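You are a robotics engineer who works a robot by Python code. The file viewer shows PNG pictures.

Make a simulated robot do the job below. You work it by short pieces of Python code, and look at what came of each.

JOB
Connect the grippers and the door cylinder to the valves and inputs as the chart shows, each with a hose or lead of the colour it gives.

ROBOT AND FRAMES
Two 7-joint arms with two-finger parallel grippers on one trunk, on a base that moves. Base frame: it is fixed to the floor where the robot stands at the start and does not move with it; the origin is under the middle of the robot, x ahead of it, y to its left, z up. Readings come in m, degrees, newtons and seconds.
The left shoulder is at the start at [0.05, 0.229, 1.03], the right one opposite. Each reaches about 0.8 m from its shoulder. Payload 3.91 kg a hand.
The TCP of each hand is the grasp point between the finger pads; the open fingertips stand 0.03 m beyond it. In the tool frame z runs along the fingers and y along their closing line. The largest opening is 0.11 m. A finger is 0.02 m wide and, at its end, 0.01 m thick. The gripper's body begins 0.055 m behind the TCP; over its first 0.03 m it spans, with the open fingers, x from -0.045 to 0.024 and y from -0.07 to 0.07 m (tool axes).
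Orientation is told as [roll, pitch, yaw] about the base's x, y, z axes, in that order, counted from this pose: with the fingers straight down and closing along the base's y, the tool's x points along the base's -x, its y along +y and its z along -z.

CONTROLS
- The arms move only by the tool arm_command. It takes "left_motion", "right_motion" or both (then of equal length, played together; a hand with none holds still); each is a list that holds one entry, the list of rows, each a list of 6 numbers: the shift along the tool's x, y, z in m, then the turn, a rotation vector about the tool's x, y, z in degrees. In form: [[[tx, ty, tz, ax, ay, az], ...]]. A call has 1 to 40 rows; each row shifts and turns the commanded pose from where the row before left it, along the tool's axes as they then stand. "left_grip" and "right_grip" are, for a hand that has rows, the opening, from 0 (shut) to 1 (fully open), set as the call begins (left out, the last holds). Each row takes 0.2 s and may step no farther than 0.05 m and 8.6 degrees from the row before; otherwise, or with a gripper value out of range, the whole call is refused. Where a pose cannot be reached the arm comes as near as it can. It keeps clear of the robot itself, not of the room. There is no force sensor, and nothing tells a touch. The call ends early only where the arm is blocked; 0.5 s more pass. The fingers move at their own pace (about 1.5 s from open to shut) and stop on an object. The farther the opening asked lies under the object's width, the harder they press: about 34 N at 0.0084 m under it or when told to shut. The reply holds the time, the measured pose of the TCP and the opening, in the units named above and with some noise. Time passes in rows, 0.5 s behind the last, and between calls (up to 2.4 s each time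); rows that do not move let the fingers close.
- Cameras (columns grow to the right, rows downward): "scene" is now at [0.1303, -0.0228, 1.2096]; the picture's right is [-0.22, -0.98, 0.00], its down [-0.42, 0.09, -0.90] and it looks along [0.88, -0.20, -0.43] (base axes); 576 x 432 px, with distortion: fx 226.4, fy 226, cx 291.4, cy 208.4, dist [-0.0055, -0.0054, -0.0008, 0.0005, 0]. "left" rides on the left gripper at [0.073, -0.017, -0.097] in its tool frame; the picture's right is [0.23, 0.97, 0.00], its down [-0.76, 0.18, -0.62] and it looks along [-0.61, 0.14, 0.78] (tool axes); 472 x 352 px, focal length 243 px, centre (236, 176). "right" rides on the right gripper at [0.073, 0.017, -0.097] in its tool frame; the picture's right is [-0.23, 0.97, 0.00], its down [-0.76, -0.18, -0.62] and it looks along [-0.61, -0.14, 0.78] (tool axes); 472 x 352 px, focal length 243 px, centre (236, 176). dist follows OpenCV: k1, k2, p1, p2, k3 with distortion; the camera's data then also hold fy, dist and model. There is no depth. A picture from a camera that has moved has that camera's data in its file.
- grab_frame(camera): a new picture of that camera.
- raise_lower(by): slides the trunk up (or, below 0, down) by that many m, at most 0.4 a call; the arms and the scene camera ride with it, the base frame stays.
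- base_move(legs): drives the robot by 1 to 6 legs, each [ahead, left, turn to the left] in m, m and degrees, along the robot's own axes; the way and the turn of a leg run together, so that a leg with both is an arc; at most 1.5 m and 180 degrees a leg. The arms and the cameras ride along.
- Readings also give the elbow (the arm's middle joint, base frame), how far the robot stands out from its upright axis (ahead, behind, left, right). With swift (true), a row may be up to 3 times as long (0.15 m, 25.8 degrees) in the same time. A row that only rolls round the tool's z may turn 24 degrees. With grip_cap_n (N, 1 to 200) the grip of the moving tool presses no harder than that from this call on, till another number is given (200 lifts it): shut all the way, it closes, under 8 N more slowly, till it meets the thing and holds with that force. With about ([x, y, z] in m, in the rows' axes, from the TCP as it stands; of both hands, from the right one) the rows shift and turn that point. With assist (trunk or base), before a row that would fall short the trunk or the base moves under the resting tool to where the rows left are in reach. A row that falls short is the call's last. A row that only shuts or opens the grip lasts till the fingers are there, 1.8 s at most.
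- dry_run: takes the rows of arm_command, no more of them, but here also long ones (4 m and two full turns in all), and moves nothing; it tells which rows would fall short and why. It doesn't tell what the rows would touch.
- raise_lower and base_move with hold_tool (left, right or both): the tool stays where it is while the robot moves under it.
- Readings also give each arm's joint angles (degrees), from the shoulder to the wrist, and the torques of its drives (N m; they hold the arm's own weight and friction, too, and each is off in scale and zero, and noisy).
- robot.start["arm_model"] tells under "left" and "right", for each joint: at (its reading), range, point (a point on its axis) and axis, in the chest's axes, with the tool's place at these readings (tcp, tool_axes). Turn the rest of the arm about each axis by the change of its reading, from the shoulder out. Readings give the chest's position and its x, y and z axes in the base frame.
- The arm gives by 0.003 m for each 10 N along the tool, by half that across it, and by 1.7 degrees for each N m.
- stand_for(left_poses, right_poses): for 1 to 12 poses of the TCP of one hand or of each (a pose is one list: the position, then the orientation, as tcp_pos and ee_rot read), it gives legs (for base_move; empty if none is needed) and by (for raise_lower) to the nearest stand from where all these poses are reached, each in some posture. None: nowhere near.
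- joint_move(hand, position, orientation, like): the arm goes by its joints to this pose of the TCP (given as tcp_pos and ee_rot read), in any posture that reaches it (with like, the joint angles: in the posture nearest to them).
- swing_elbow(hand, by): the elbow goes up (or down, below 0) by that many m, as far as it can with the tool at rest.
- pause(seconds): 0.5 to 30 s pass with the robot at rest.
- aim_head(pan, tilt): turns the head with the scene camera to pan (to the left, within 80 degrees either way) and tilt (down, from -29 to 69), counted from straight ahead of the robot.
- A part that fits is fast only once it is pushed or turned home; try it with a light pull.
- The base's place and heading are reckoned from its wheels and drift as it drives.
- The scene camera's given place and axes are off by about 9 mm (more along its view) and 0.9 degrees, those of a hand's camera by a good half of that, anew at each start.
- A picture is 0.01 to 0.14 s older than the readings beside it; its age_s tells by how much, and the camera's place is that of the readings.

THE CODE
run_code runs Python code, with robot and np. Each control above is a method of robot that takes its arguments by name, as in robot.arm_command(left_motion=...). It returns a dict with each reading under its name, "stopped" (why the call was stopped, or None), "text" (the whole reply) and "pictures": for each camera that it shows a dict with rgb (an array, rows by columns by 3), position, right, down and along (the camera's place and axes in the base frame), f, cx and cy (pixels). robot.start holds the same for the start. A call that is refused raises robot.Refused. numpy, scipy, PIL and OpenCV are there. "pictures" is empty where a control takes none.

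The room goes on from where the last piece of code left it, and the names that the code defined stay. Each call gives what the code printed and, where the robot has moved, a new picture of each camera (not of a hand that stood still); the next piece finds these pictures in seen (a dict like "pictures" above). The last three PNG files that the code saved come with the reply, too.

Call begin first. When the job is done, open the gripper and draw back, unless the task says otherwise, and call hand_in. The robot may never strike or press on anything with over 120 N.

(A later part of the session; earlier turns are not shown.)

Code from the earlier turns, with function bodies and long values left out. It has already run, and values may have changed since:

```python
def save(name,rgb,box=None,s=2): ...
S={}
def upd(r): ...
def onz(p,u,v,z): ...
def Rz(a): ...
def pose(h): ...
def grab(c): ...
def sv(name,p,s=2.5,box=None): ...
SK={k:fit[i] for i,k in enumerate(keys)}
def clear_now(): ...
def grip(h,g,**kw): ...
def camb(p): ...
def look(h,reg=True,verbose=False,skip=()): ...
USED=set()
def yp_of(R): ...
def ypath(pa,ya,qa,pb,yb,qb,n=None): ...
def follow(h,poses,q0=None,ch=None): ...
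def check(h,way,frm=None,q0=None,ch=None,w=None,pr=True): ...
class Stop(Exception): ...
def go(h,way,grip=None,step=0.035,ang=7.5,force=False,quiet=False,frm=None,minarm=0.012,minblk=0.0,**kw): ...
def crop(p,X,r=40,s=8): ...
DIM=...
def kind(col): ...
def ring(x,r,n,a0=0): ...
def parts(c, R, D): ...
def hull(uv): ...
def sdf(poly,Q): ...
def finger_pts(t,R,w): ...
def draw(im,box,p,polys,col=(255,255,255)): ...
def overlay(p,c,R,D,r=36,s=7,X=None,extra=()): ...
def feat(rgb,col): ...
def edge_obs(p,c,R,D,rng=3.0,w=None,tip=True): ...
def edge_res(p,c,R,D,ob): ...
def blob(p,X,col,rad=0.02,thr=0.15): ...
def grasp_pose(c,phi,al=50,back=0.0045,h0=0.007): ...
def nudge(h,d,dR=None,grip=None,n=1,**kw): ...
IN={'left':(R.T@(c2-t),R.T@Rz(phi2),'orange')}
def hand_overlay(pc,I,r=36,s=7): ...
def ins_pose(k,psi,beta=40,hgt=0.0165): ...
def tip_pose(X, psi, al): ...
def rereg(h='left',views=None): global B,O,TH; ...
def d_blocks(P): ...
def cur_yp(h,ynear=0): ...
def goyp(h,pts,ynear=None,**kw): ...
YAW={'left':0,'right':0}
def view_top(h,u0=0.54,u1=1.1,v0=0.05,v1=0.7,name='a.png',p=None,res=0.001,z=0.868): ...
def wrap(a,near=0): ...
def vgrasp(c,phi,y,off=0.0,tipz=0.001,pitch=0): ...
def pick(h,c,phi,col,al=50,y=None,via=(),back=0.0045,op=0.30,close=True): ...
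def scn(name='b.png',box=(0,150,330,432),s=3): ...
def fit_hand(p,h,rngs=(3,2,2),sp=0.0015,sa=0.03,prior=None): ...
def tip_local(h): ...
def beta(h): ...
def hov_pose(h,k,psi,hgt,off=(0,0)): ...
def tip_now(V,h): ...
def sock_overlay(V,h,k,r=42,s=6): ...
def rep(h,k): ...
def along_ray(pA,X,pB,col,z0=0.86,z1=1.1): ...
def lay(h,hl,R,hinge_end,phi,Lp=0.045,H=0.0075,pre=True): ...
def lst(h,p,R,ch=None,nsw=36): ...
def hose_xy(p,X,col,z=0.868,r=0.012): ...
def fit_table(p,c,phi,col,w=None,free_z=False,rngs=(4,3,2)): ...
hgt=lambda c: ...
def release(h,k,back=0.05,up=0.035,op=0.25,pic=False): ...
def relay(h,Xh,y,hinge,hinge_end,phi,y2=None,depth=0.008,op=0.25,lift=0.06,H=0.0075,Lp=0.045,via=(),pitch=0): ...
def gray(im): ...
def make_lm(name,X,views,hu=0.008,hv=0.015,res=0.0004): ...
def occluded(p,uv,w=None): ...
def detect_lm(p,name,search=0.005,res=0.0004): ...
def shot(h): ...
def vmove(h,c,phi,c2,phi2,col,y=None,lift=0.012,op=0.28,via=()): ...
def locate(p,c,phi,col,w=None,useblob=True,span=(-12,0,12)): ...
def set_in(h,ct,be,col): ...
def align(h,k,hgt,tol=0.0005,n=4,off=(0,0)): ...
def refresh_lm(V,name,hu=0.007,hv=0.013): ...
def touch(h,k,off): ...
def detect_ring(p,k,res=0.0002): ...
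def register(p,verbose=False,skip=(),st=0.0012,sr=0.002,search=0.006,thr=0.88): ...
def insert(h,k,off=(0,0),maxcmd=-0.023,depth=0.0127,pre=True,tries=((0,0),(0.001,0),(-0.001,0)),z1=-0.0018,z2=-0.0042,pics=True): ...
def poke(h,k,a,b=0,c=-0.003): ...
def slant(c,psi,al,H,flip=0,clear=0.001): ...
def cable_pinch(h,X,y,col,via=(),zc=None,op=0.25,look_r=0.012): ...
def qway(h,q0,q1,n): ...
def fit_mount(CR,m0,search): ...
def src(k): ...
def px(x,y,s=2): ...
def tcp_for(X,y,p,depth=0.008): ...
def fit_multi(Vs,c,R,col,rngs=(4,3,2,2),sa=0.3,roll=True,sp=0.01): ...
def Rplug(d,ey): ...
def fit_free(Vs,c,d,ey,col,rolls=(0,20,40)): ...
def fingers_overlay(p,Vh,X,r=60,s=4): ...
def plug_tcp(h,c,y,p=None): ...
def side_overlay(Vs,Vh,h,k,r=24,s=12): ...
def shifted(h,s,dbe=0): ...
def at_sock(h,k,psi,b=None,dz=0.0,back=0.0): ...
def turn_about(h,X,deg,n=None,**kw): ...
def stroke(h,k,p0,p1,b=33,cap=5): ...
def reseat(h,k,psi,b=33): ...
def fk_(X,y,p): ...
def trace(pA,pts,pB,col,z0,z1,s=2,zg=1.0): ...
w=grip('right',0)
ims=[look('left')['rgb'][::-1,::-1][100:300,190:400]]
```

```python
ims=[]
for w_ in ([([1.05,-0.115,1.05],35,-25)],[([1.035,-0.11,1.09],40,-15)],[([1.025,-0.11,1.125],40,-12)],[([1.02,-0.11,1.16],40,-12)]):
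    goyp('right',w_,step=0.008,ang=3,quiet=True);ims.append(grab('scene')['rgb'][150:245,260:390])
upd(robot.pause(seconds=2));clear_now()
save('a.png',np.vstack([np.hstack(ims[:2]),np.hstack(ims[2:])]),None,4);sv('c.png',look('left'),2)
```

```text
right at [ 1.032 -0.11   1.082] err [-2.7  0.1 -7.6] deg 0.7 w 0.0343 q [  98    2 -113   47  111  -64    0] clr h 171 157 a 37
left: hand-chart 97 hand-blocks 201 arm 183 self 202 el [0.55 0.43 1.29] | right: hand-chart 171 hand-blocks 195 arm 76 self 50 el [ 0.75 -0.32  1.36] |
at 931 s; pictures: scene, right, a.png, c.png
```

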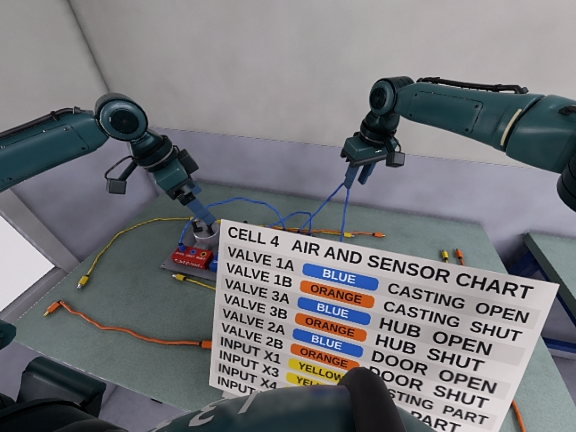

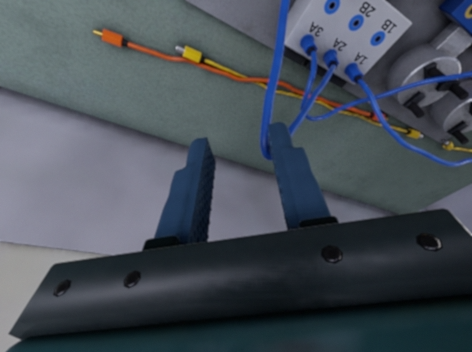

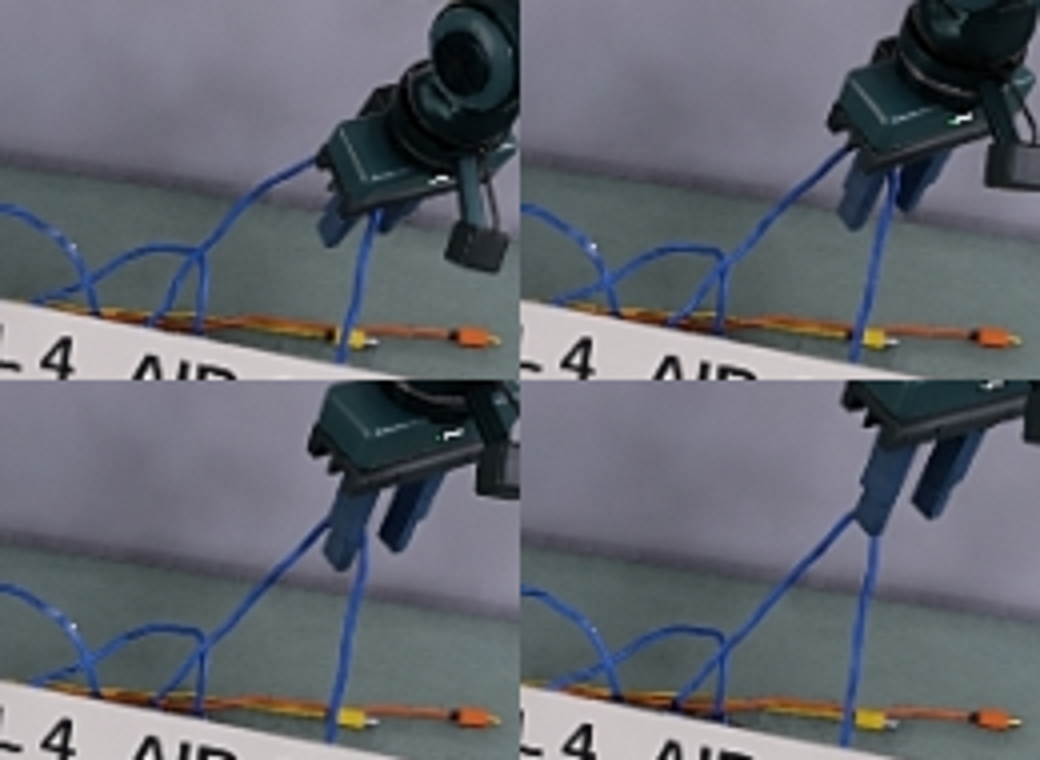

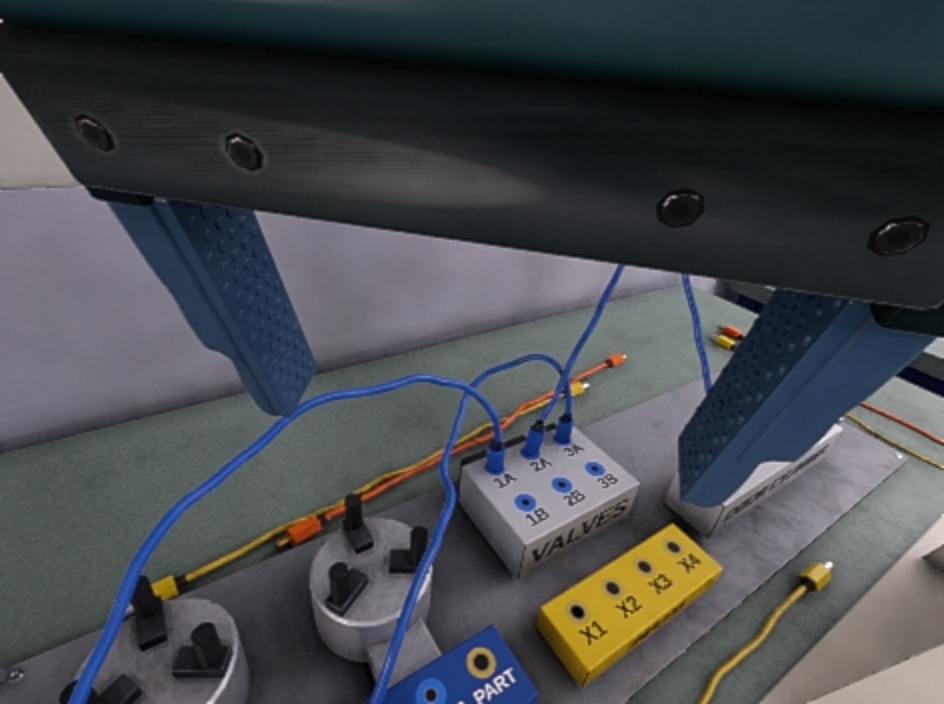

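```python
goyp('right',[([1.035,-0.115,1.085],42,-22)],step=0.012,quiet=True);clear_now()
sv('c.png',look('right'),1.5)
goyp('left',[([0.76,0.30,1.14],-5,0)],grip=1,step=0.03)
VL=view_top('left',0.54,1.0,0.05,0.7);sv('b.png',VL,2)
```

```text
right at [ 1.042 -0.118  1.096] err [ 6.8 -3.5 10.7] deg 1.2 w 0.0329 q [  99    9 -112   56  108  -55    2] clr h 162 173 a 45
left: hand-chart 95 hand-blocks 201 arm 181 self 203 el [0.55 0.43 1.29] | right: hand-chart 166 hand-blocks 181 arm 51 self 68 el [ 0.76 -0.36  1.33] | 
left at [0.76  0.3   1.142] err [0.1 0.1 1.8] deg 0.3 w 0.1102 q [ 88  86 -78 117  94 -98  27] clr h 96 202 a 178
at 935 s; pictures: scene, right, left, c.png, a.png, b.png
```

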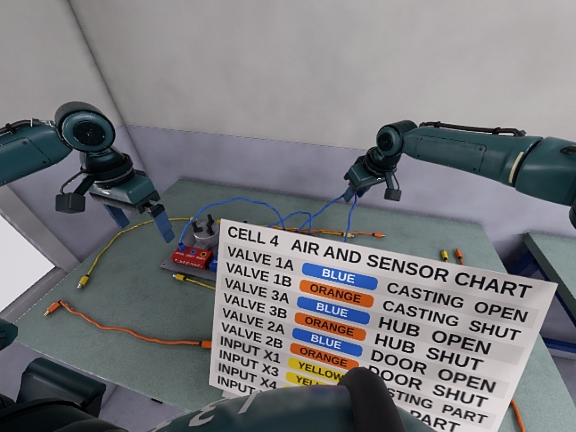

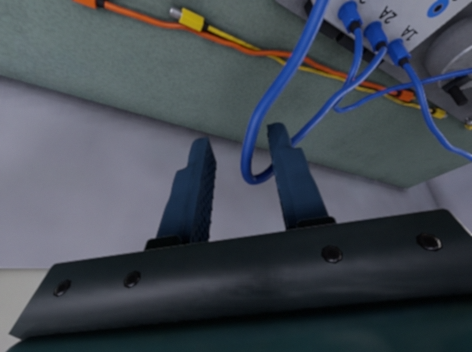

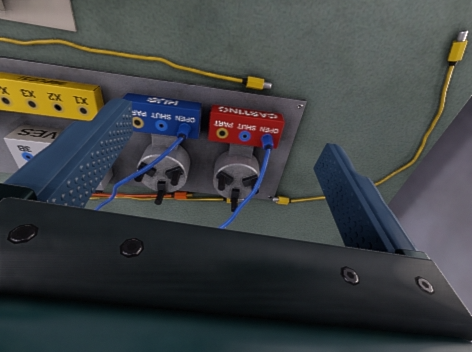

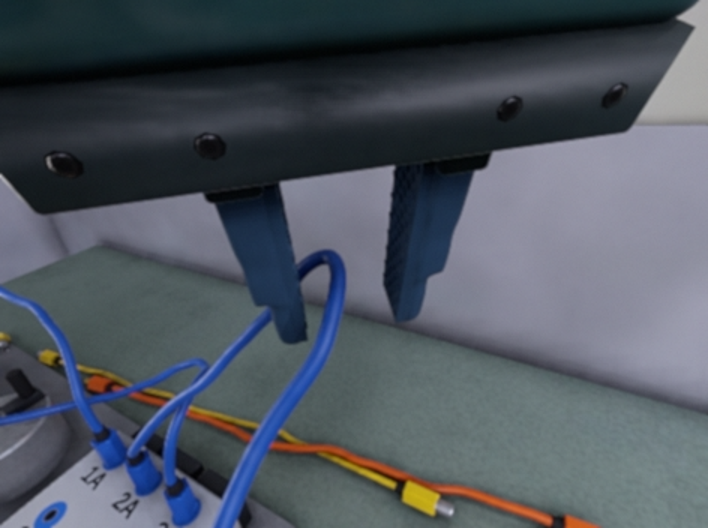

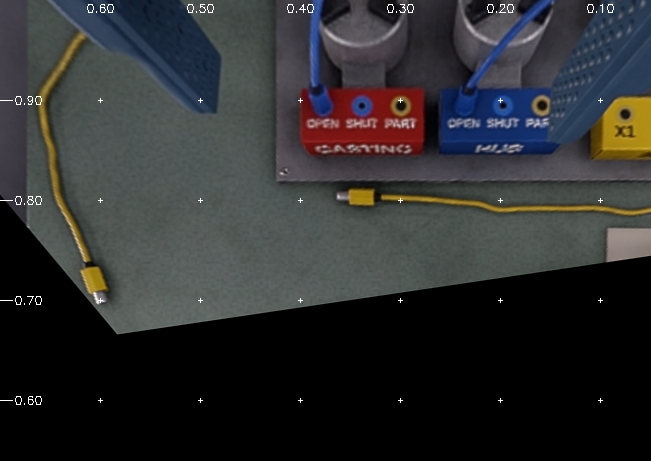

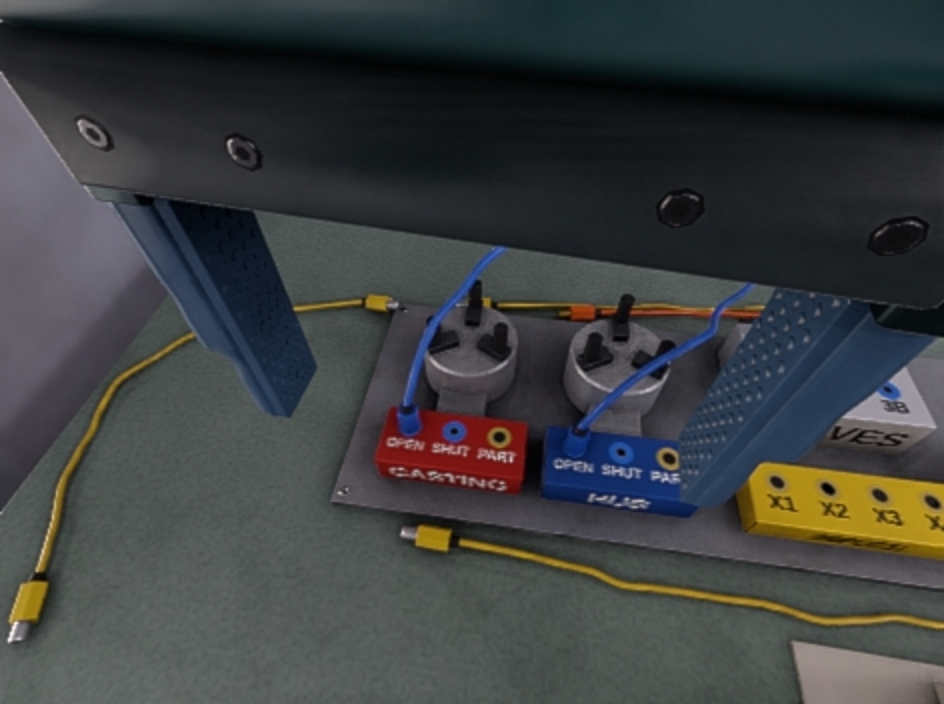

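```python
ps=grab('scene');print(onz(ps,206,343,0.868),onz(ps,50,308,0.868))
gp,gR=grasp_pose(np.array([0.67,0.16,0.8671]),-90)
goyp('left',[([0.72,0.28,1.10],60,20),(gp+[0,0,0.08],90,50),(gp,90,50)],test=True)
goyp('left',[([0.72,0.28,1.10],60,20),(gp+[0,0.02,0.10],90,40)],grip=0.6)
VL=view_top('left',0.54,0.9,0.0,0.45);sv('b.png',VL,2)
```

```text
[0.6631 0.1674 0.868 ] [0.6288 0.6058 0.868 ]
check: rows 19 hand-chart 78 hand-blocks 17 arm 108 self 208 ikerr 0.1 qend [  56.   80. -110.  106.  146.  -36.   60.]
every row is in reach
left at [0.672 0.199 0.987] err [ 1.9 -0.8 -0.4] deg 0.2 w 0.0654 q [ 62  96 -97 123 120 -47  92] clr h 92 117 a 188
at 938 s; pictures: scene, left, a.png, b.png
```

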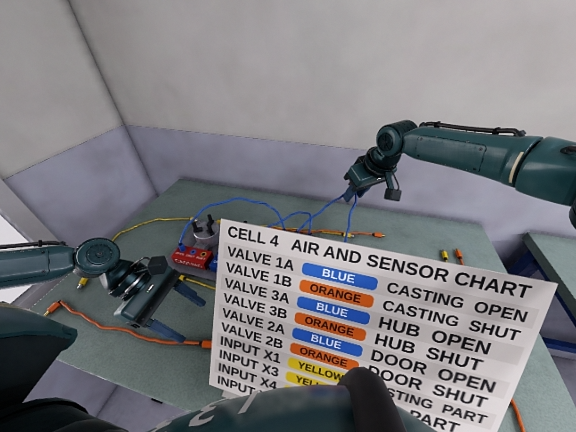

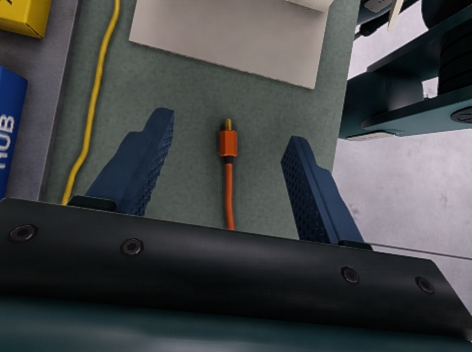

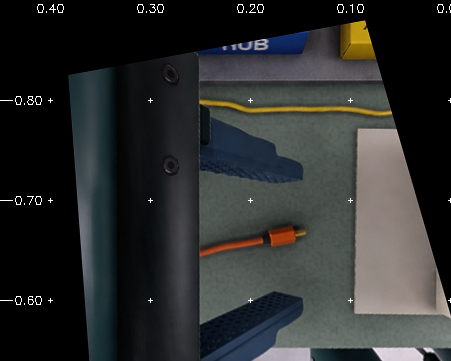

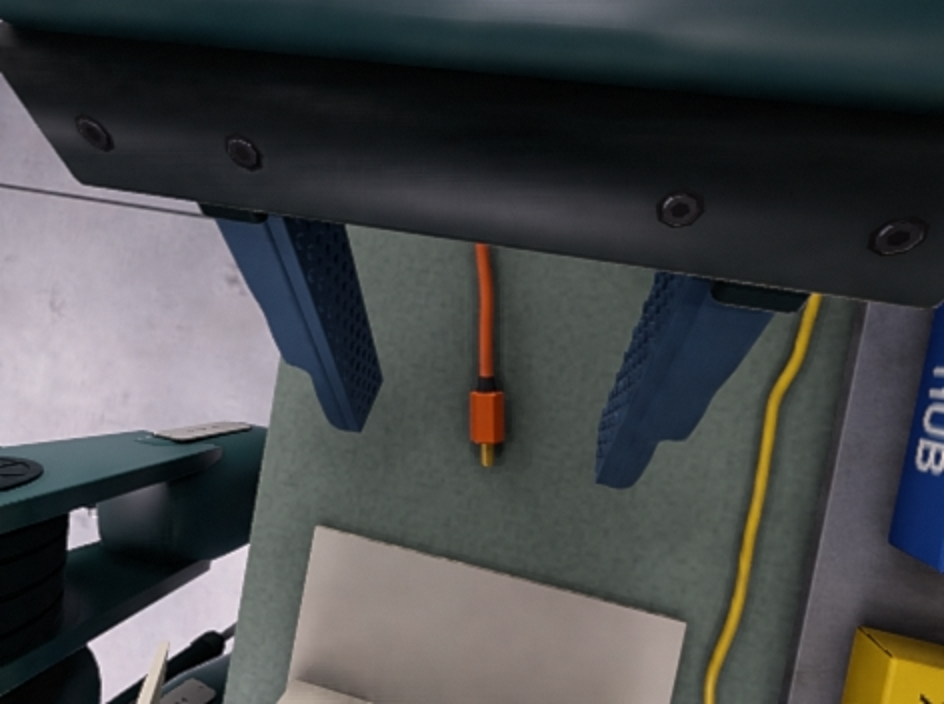

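```python
c,phi=pick('left',[0.664,0.167,0.8671],-78,'orange');print(IN['left'][0],beta('left'))
```

```text
view1 [0.6636 0.168  0.8671] -78.2 (96, 0.13)
view2 [0.6642 0.1683 0.8671] -78.1 (113, 0.19)
view3 err mm [-0.1  0.5 -0.6] (119, 0.18)
width 0.0148
in hand: tip shift mm [-0.3 -0.5 -0.3] tilt -0.9 n 43 med 0.19
[-0.0033  0.      0.028 ] 39.987587501899
at 943 s; pictures: scene, left, a.png
```

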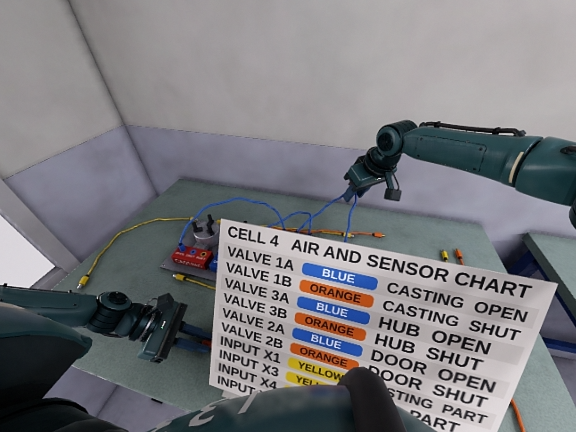

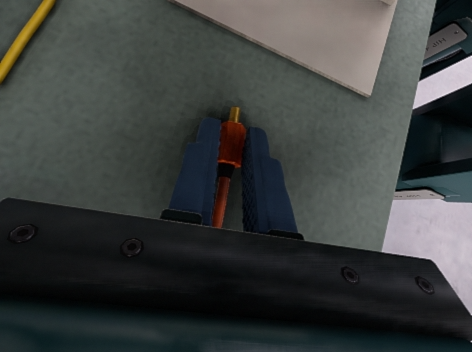

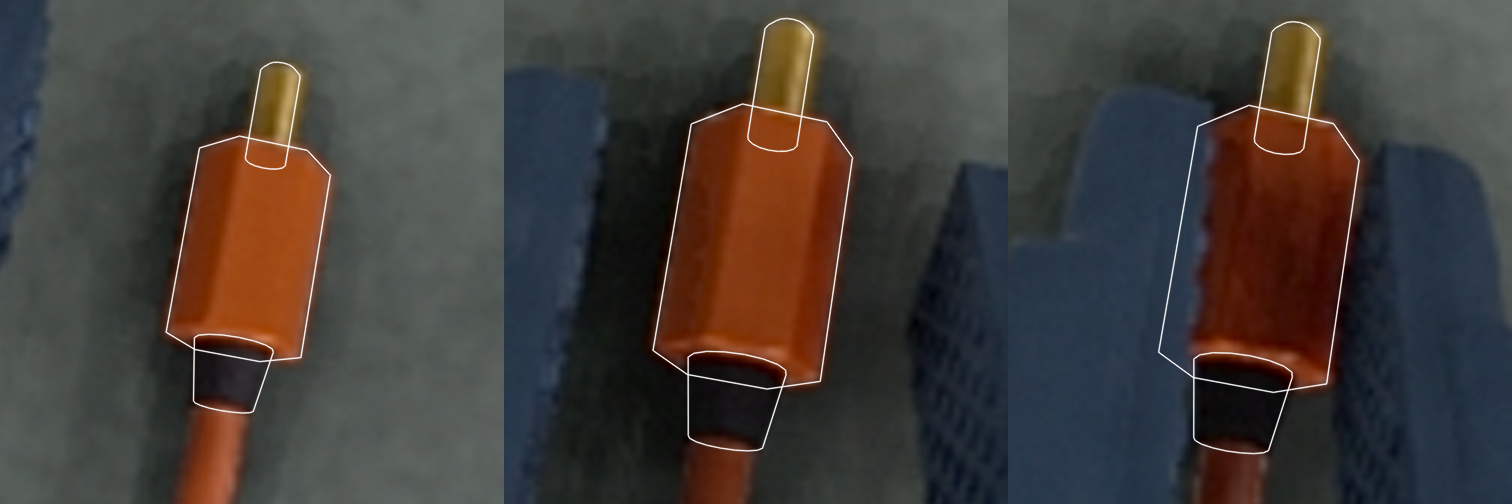

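```python
def carry_pts(k,psi,h='left',hgt=0.03):
    b=beta(h);t,R=hov_pose(h,k,psi,hgt);return (t,psi,-b)
base=[([0.68,0.24,1.0],95,40),([0.73,0.30,1.07],75,5),([0.81,0.26,1.09],25,-30),([0.90,0.12,1.05],0,-40)]
for psi in (-20,-10,0):
    goyp('left',base+[carry_pts('3B',psi),carry_pts('3B',psi,hgt=-0.013)],test=True)
```

```text
check: rows 32 hand-chart 6 hand-blocks 20 arm 9 self 131 ikerr 0.1 qend [ 62.  37. -90.  99.  30. -52.  61.]
every row is in reach
check: rows 33 hand-chart 6 hand-blocks 20 arm 9 self 122 ikerr 0.1 qend [ 62.  33. -90.  99.  25. -61.  72.]
every row is in reach
check: rows 33 hand-chart 1 hand-blocks 20 arm 0 self 112 ikerr 0.1 qend [ 61.  29. -90.  97.  23. -70.  81.]
every row is in reach
at 943 s; pictures: scene
```

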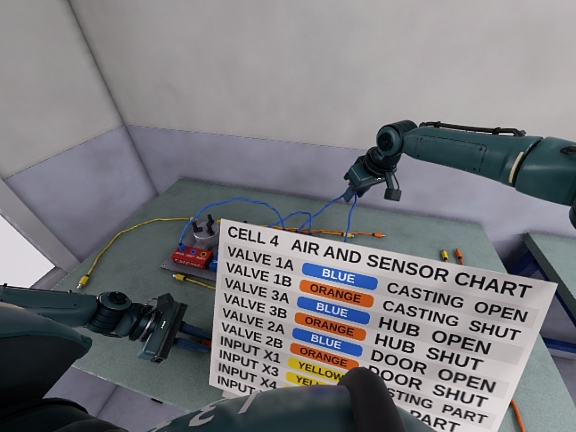

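```python
base=[([0.68,0.24,1.0],95,40),([0.73,0.32,1.07],75,5),([0.83,0.29,1.09],20,-30),([0.92,0.17,1.06],-15,-40),([0.945,0.07,1.0],-20,-40)]
for psi in (-30,-20,-12):
    goyp('left',base+[carry_pts('3B',psi),carry_pts('3B',psi,hgt=-0.013)],test=True)
```

```text
check: rows 34 hand-chart 46 hand-blocks 20 arm 49 self 136 ikerr 0.1 qend [ 61.  39. -88.  97.  38. -45.  45.]
every row is in reach
check: rows 34 hand-chart 25 hand-blocks 20 arm 28 self 130 ikerr 0.1 qend [ 59.  37. -86.  99.  30. -54.  58.]
every row is in reach
check: rows 35 hand-chart 12 hand-blocks 20 arm 15 self 123 ikerr 0.1 qend [ 59.  34. -86.  99.  25. -61.  67.]
every row is in reach
at 943 s; pictures: scene
```

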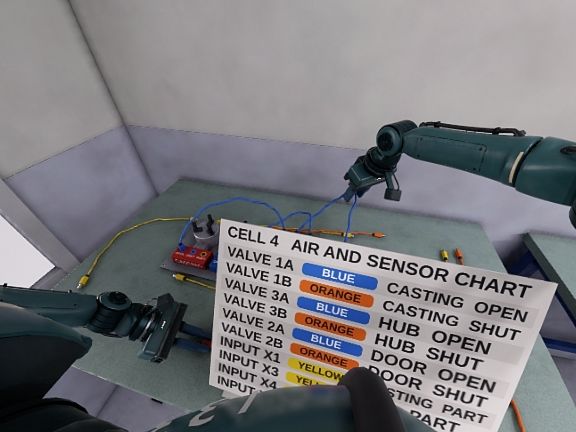

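```python
goyp('left',base+[carry_pts('3B',-18)],step=0.025);clear_now()
VL=look('left',verbose=True);sv('a.png',VL,2);scn('b.png',(60,130,400,380),3);sv('c.png',look('right'),1.5)
```

```text
left at [0.938 0.003 0.986] err [ 0.5  1.5 -1.8] deg 0.4 w 0.0148 q [ 63  38 -84 104  32 -60  59] clr h 21 46 a 24
left: hand-chart 21 hand-blocks 61 arm 24 self 134 el [0.68 0.31 1.17] | right: hand-chart 166 hand-blocks 182 arm 49 self 67 el [ 0.76 -0.36  1.33] | 
reg 1B:0.40 2B:0.33 3B:0.21 L1A:0.90 L2A:0.46 L3A:0.19 L1B:0.53 L2B:0.67 L3B:0.46 dt mm [0.1 0.7 0.6] dr [-0.   -0.01 -0.04]
at 952 s; pictures: scene, left, a.png, b.png, c.png
```

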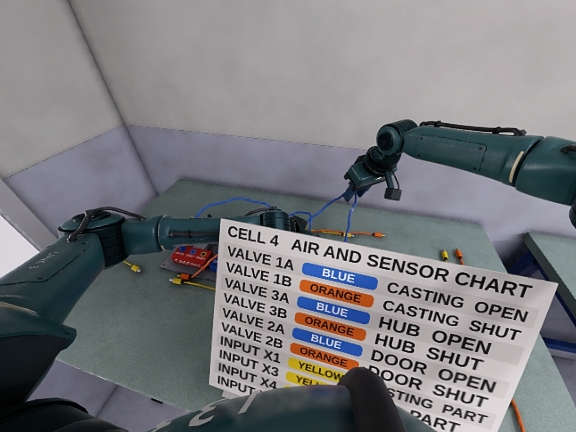

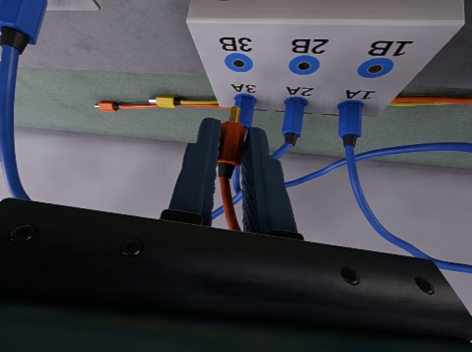

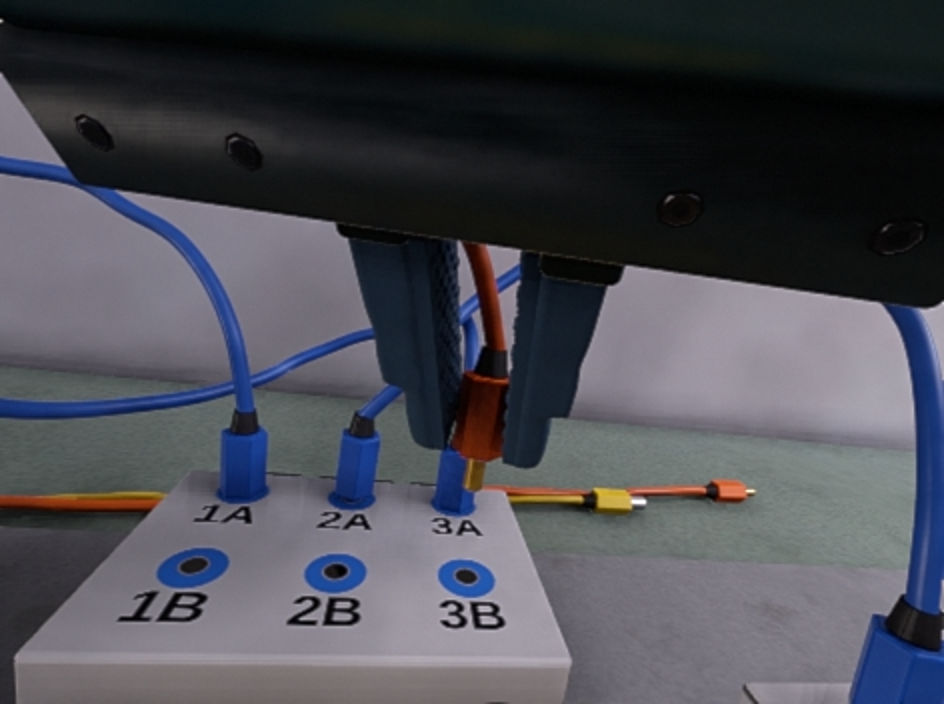

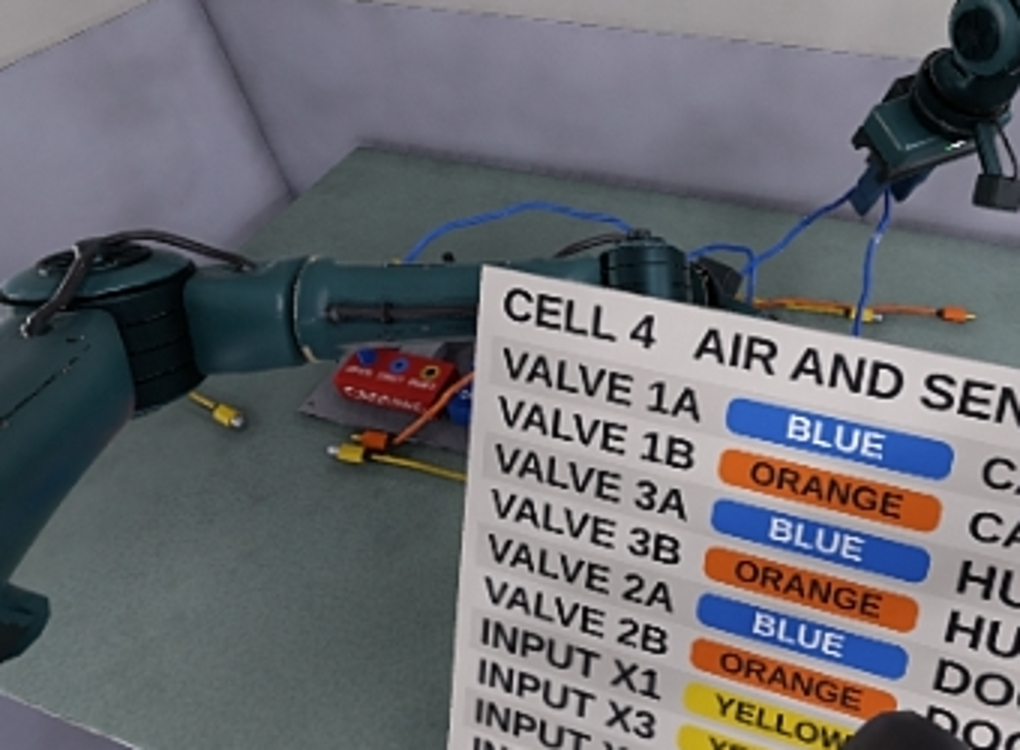

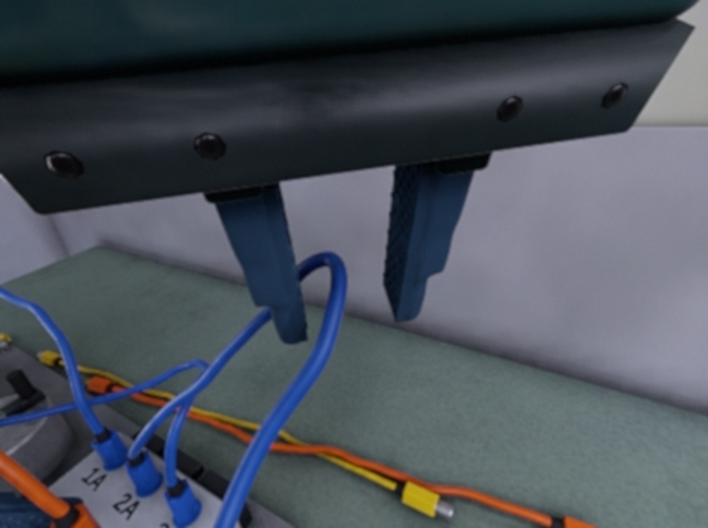

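```python
def seat_view(V,k,col='blue',r=26,s=9,dz=0.0):
    D=DIM[kind(col)];c=SK[k]+[0,0,0.0122+dz]
    im,box=crop(V,c,r,s);im=np.clip(255*(im/255.)**0.7,0,255).astype(np.uint8)
    a=np.linspace(0,2*np.pi,24);ringp=lambda r,z:SK[k]+np.stack([r*np.cos(a),r*np.sin(a),0*a+z],1)
    draw(im,box,V,[ringp(0.009,0)],(0,255,0));draw(im,box,V,[ringp(0.0078,0.0241+dz),ringp(0.0034,0.0315+dz)],(255,255,255))
    return im[::-1,::-1]
Vs=[look('left') for i in range(3)];V=Vs[0];V['rgb']=np.mean([v['rgb'] for v in Vs],0).astype(np.uint8)
save('a.png',np.hstack([seat_view(V,k,r=32,s=7) for k in('1A','2A','3A')]),None,1)
```

```text
at 952 s; pictures: a.png
```

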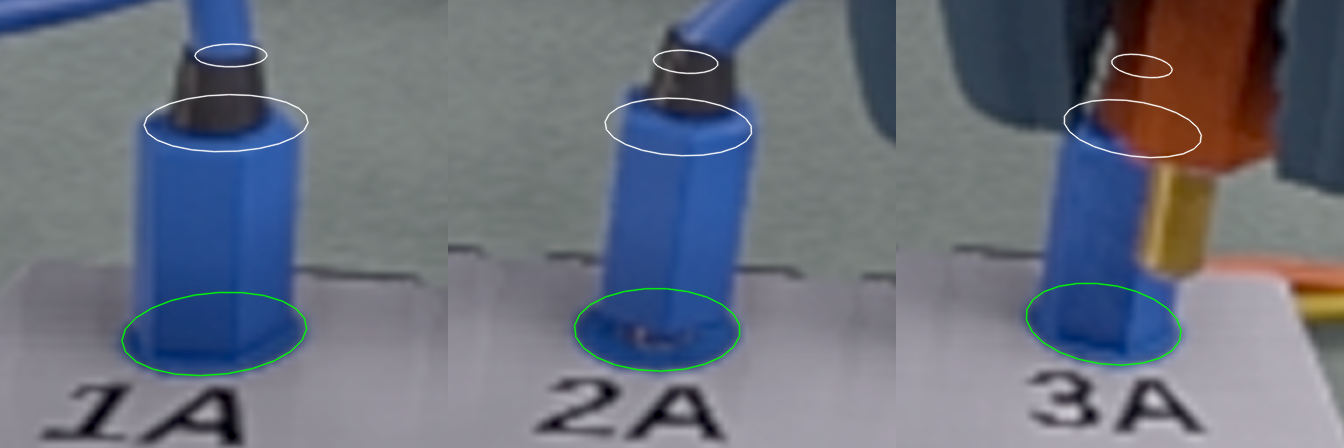

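```python
insert('left','3B');clear_now()
```

```text
al 8 [ -0.3  -2.7 -14.4]; al 7 [ 0.   0.9 -0.3];
 al 7 [ -0.    0.8 -12.4]; al 6 [-0.4 -0.5 -0.3]; al 7 [-0.6  0.6  0.7]; al 6 [ 0.5 -0.2 -0.3];
  cmd -4.0 tip [-0.9  0.4 -2.8] n 5 tq 11.0
  cmd -9.0 tip [-0.9  0.4 -6. ] n 5 tq 10.03
  cmd -17.0 tip [ -0.9   0.2 -12.3] n 2 tq 8.56
  cmd -20.0 tip [ -1.1   0.2 -12.2] n 2 tq 5.86
  cmd -9.2 tip [ -1.1   0.3 -12.2] n 3 tq 13.82
3B ('orange', -12.2, -12.2)
left: hand-chart 19 hand-blocks 20 arm 22 self 129 el [0.68 0.3  1.15] | right: hand-chart 166 hand-blocks 182 arm 49 self 67 el [ 0.76 -0.36  1.33] |
at 964 s; pictures: scene, left, a.png
```

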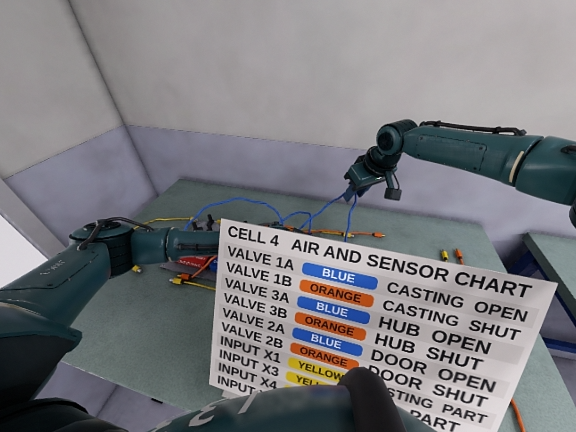

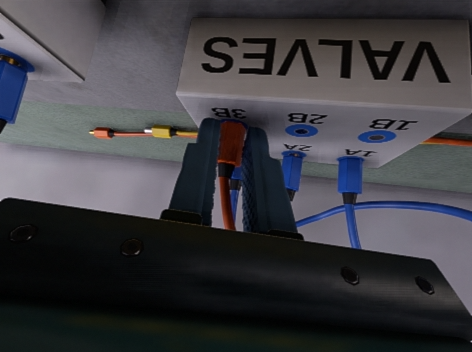

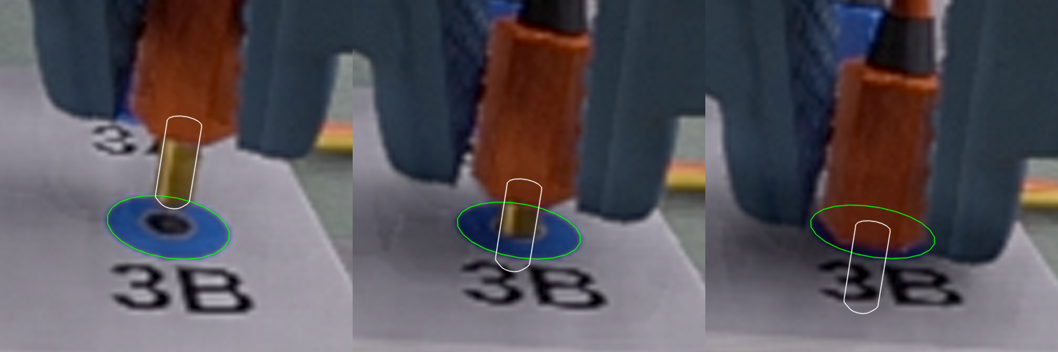

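```python
def release2(h,k,moves,op=0.25):
    grip(h,op);USED.add(k);p,R=pose(h);y,q=cur_yp(h,YAW[h])
    goyp(h,[(p+Rz(y)@[-b,l,u],y+dy,q+dq) for b,l,u,dy,dq in moves],step=0.012,ang=5,quiet=True);clear_now()
    return look(h)
VL=release2('left','3B',[(0.018,0,0.008,0,5),(0.04,0,0.03,-4,18),(0.05,0.0,0.06,-6,25)])
sv('a.png',VL,2);scn('b.png',(60,130,400,380),3);
```

```text
left: hand-chart 15 hand-blocks 85 arm 27 self 134 el [0.7 0.3 1.2] | right: hand-chart 166 hand-blocks 182 arm 49 self 67 el [ 0.76 -0.36  1.33] |
at 967 s; pictures: scene, left, a.png, b.png
```

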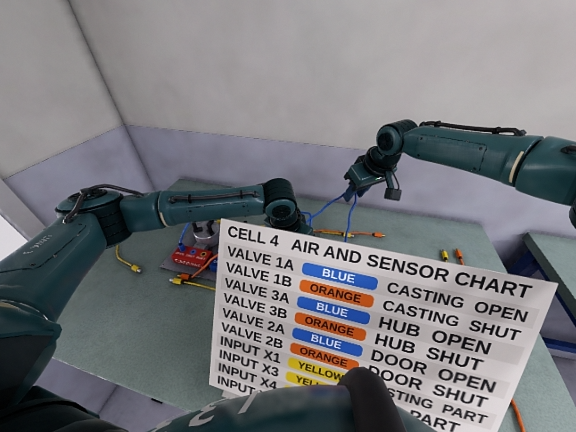

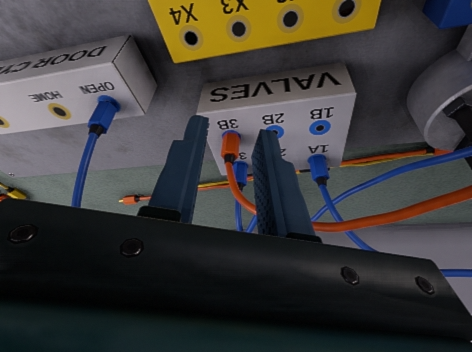

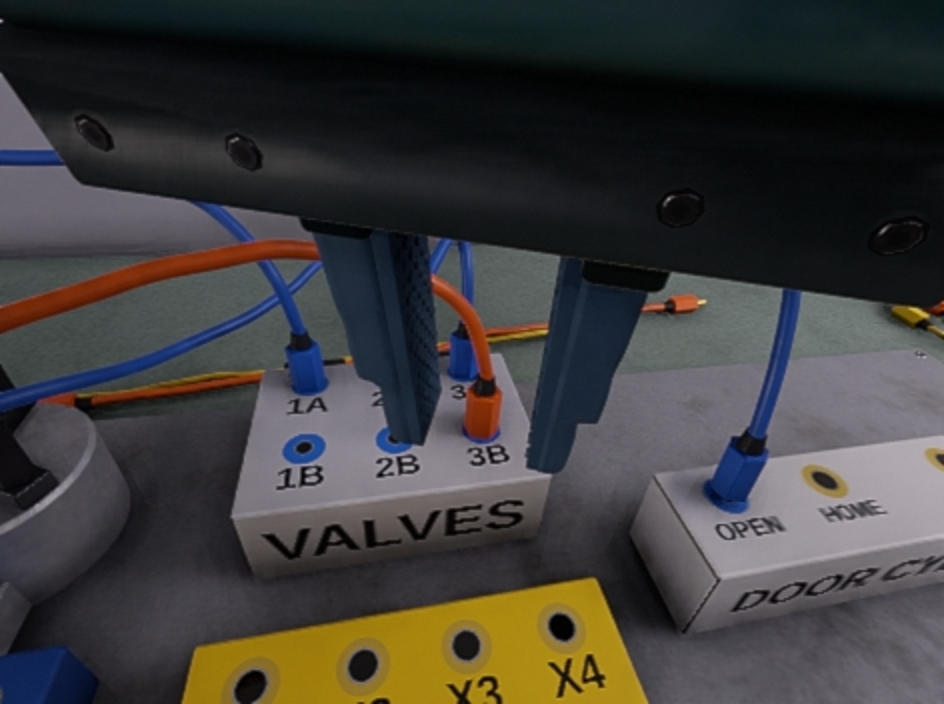

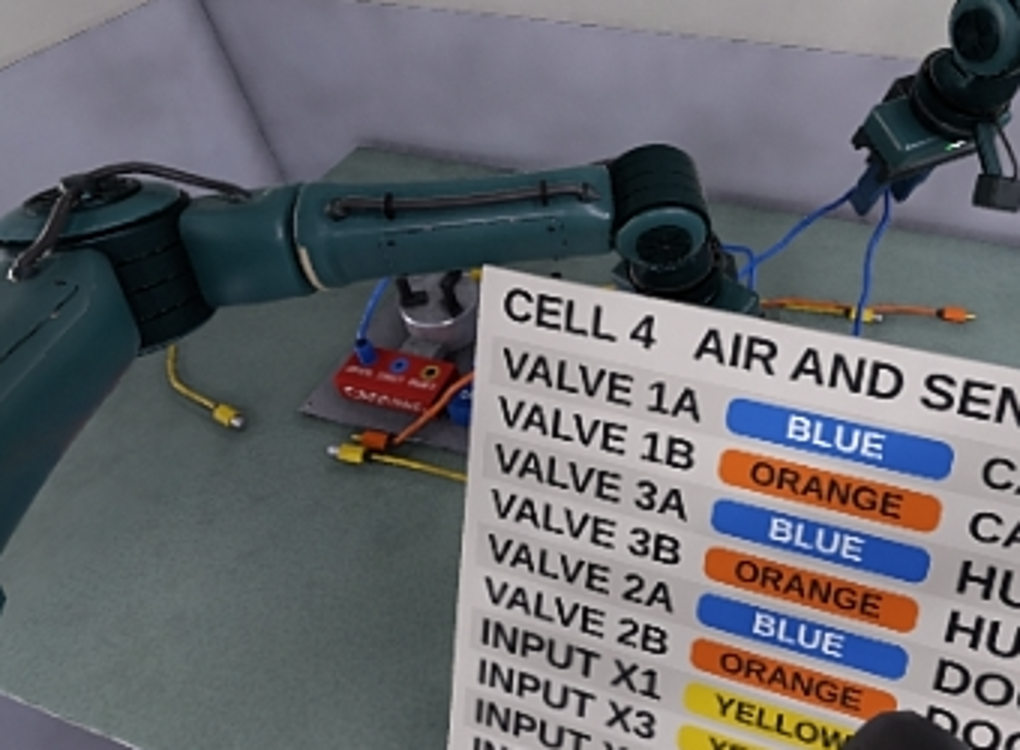

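```python
def vsock(k,y,q,dz=0.0,cover=0.013):
    return (tcp_for(SK[k]+[0,0,0.0241-cover+dz],y,q,0.0),y,q)
p,R=pose('left')
way=[(p+[0.01,0.02,0.07],-35,-12),([0.98,0.045,1.07],-65,-8),vsock('2A',-70,-8,0.035)]
goyp('left',way+[vsock('2A',-70,-8)],test=True)
goyp('left',way,grip=0.22,step=0.02);clear_now()
VL=look('left',verbose=True);sv('a.png',VL,2)
```

```text
check: rows 14 hand-chart 29 hand-blocks 30 arm 33 self 92 ikerr 0.0 qend [ 72.  20. -83.  54.  81. -74. -36.]
every row is in reach
left at [1.    0.039 0.989] err [ 0.5 -0.4 -0.2] deg 0.4 w 0.0247 q [ 75  21 -82  58  81 -78 -34] clr h 29 65 a 33
left: hand-chart 164 hand-blocks 65 arm 63 self 98 el [0.74 0.23 1.21] | right: hand-chart 166 hand-blocks 182 arm 49 self 67 el [ 0.76 -0.36  1.33] | 
reg X4:0.16 2B:0.40 L2A:0.54 L2B:0.63 LD_OPEN:0.28 dt mm [ 0.9  0.4 -0.1] dr [-0.02 -0.06 -0.12]
at 970 s; pictures: scene, left, a.png
```

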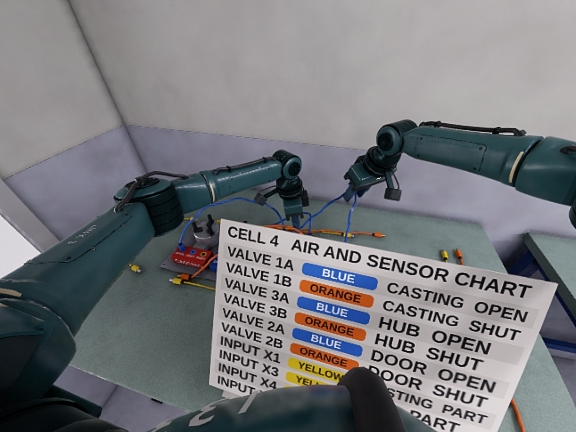

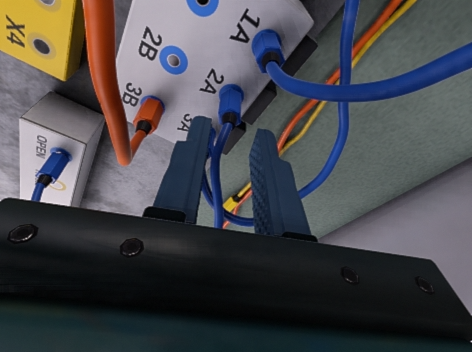

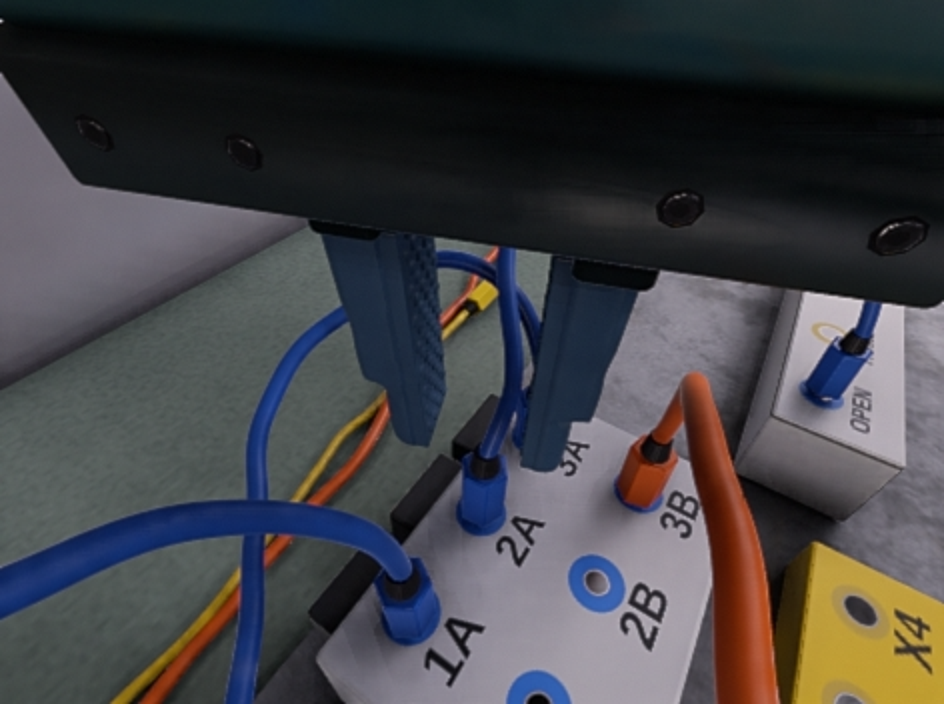

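```python
def press_home(h,steps=(-0.006,-0.004,-0.003)):
    z0=look(h)['tool'][0][2];cmd=0;zp=0
    for s in steps:
        nudge(h,[0,0,s],n=2);cmd+=s;z=look(h)['tool'][0][2]-z0;print(' cmd %.1f z %.1f'%(cmd*1e3,z*1e3),S[h+'_joint torques'][0])
        if z-cmd>0.006: break
    nudge(h,[0,0,z+0.003-cmd],n=2);z2=look(h)['tool'][0][2]-z0;print(' pull z %.1f'%(z2*1e3),S[h+'_joint torques'][0]);nudge(h,[0,0,-0.003])
t,y,q=vsock('2A',-70,-8,0.0025)
nudge('left',t-VL['tool'][0],n=4);VL=look('left');print(np.round((VL['tool'][0]-t)*1e3,1))
print(grip('left',0));A0=look('left')
press_home('left');A1=look('left')
grip('left',0.22)
save('a.png',np.hstack([seat_view(A0,'2A',r=36,s=7),seat_view(A1,'2A',r=36,s=7)]),None,1)
```

```text
[0.2 1.3 0.6]
0.0143
 cmd -6.0 z -1.0 11.56
 cmd -10.0 z -3.1 9.76
 pull z -3.0 21.94
at 977 s; pictures: scene, left, a.png
```

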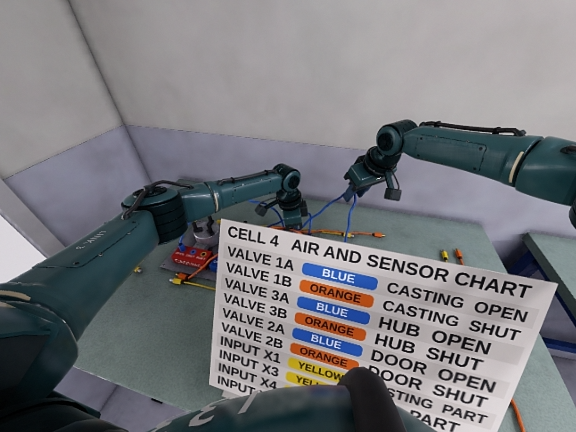

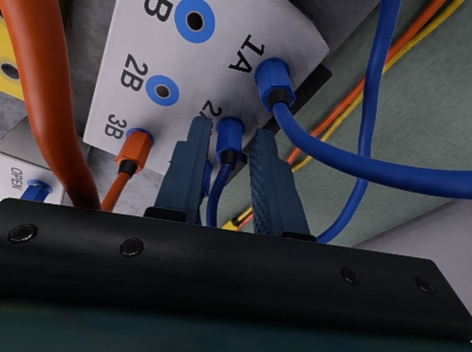

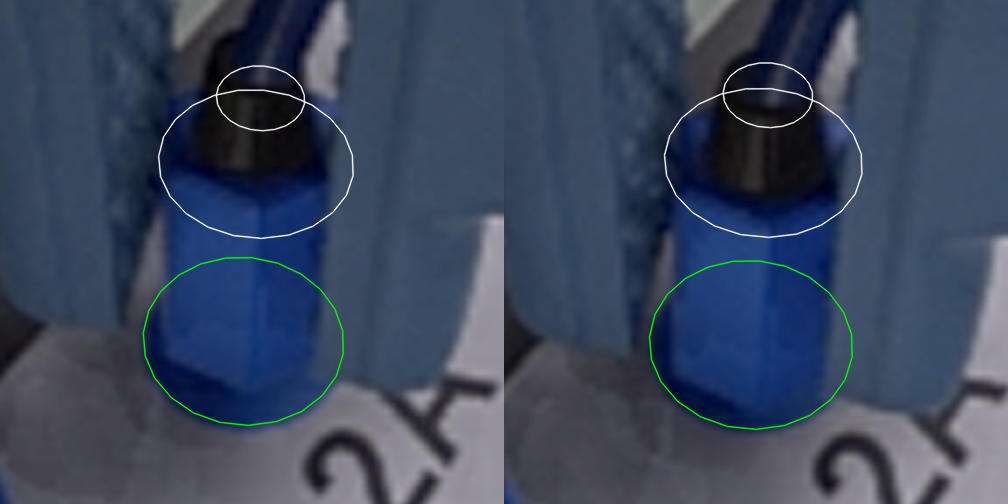

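```python
print(grip('left',0));press_home('left',(-0.005,-0.003));grip('left',0.22)
p,R=pose('left');goyp('left',[(p+[0,0.004,0.05],-70,-8)],step=0.015,quiet=True)
VL=look('left');sv('a.png',VL,1.5)
goyp('left',[(p+[-0.02,0.04,0.13],-60,-10),([0.86,0.22,1.14],-25,-10)],step=0.025,grip=0.8,quiet=True)
VL=look('left',verbose=True);sv('b.png',VL,2)
```

```text
0.0143
 cmd -5.0 z 0.0 12.83
 cmd -8.0 z -0.2 9.7
 pull z -0.4 19.37
reg C_SHUT:0.60 C_PART:0.03 H_SHUT:0.14 H_PART:0.11 X1:0.06 X2:0.07 X3:0.04 X4:0.08 1B:0.17 LH_SHUT:0.37 LH_PART:0.33 LX1:0.05 LX2:0.09 LX3:0.16 LX4:0.14 L3B:0.04 LD_OPEN:0.42 dt mm [-0.1  0.7 -0.4] dr [ 0.03 -0.02 -0.13]
at 985 s; pictures: scene, left, a.png, b.png
```

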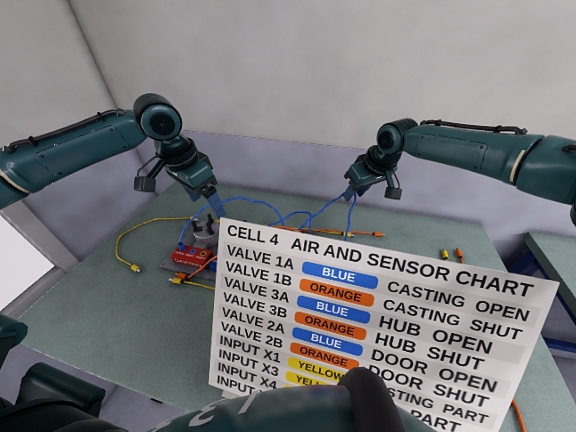

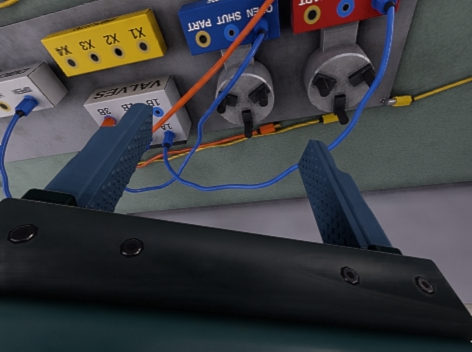

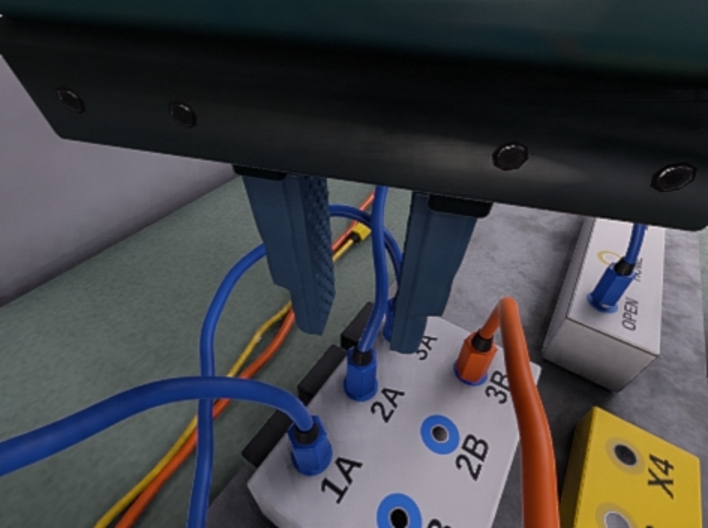

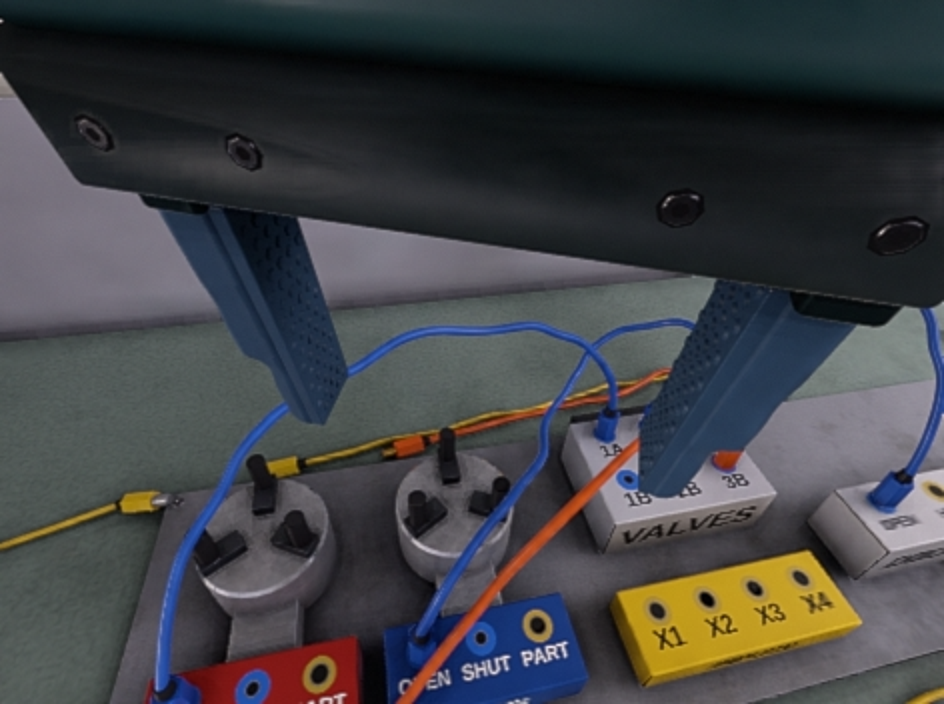

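```python
VA=VL
goyp('left',[([0.74,0.30,1.08],0,0)],step=0.03,grip=1,quiet=True)
VL=view_top('left',0.62,1.0,0.1,0.6,res=0.0005);sv('b.png',VL,2)
```

```text
at 987 s; pictures: scene, left, a.png, b.png
```

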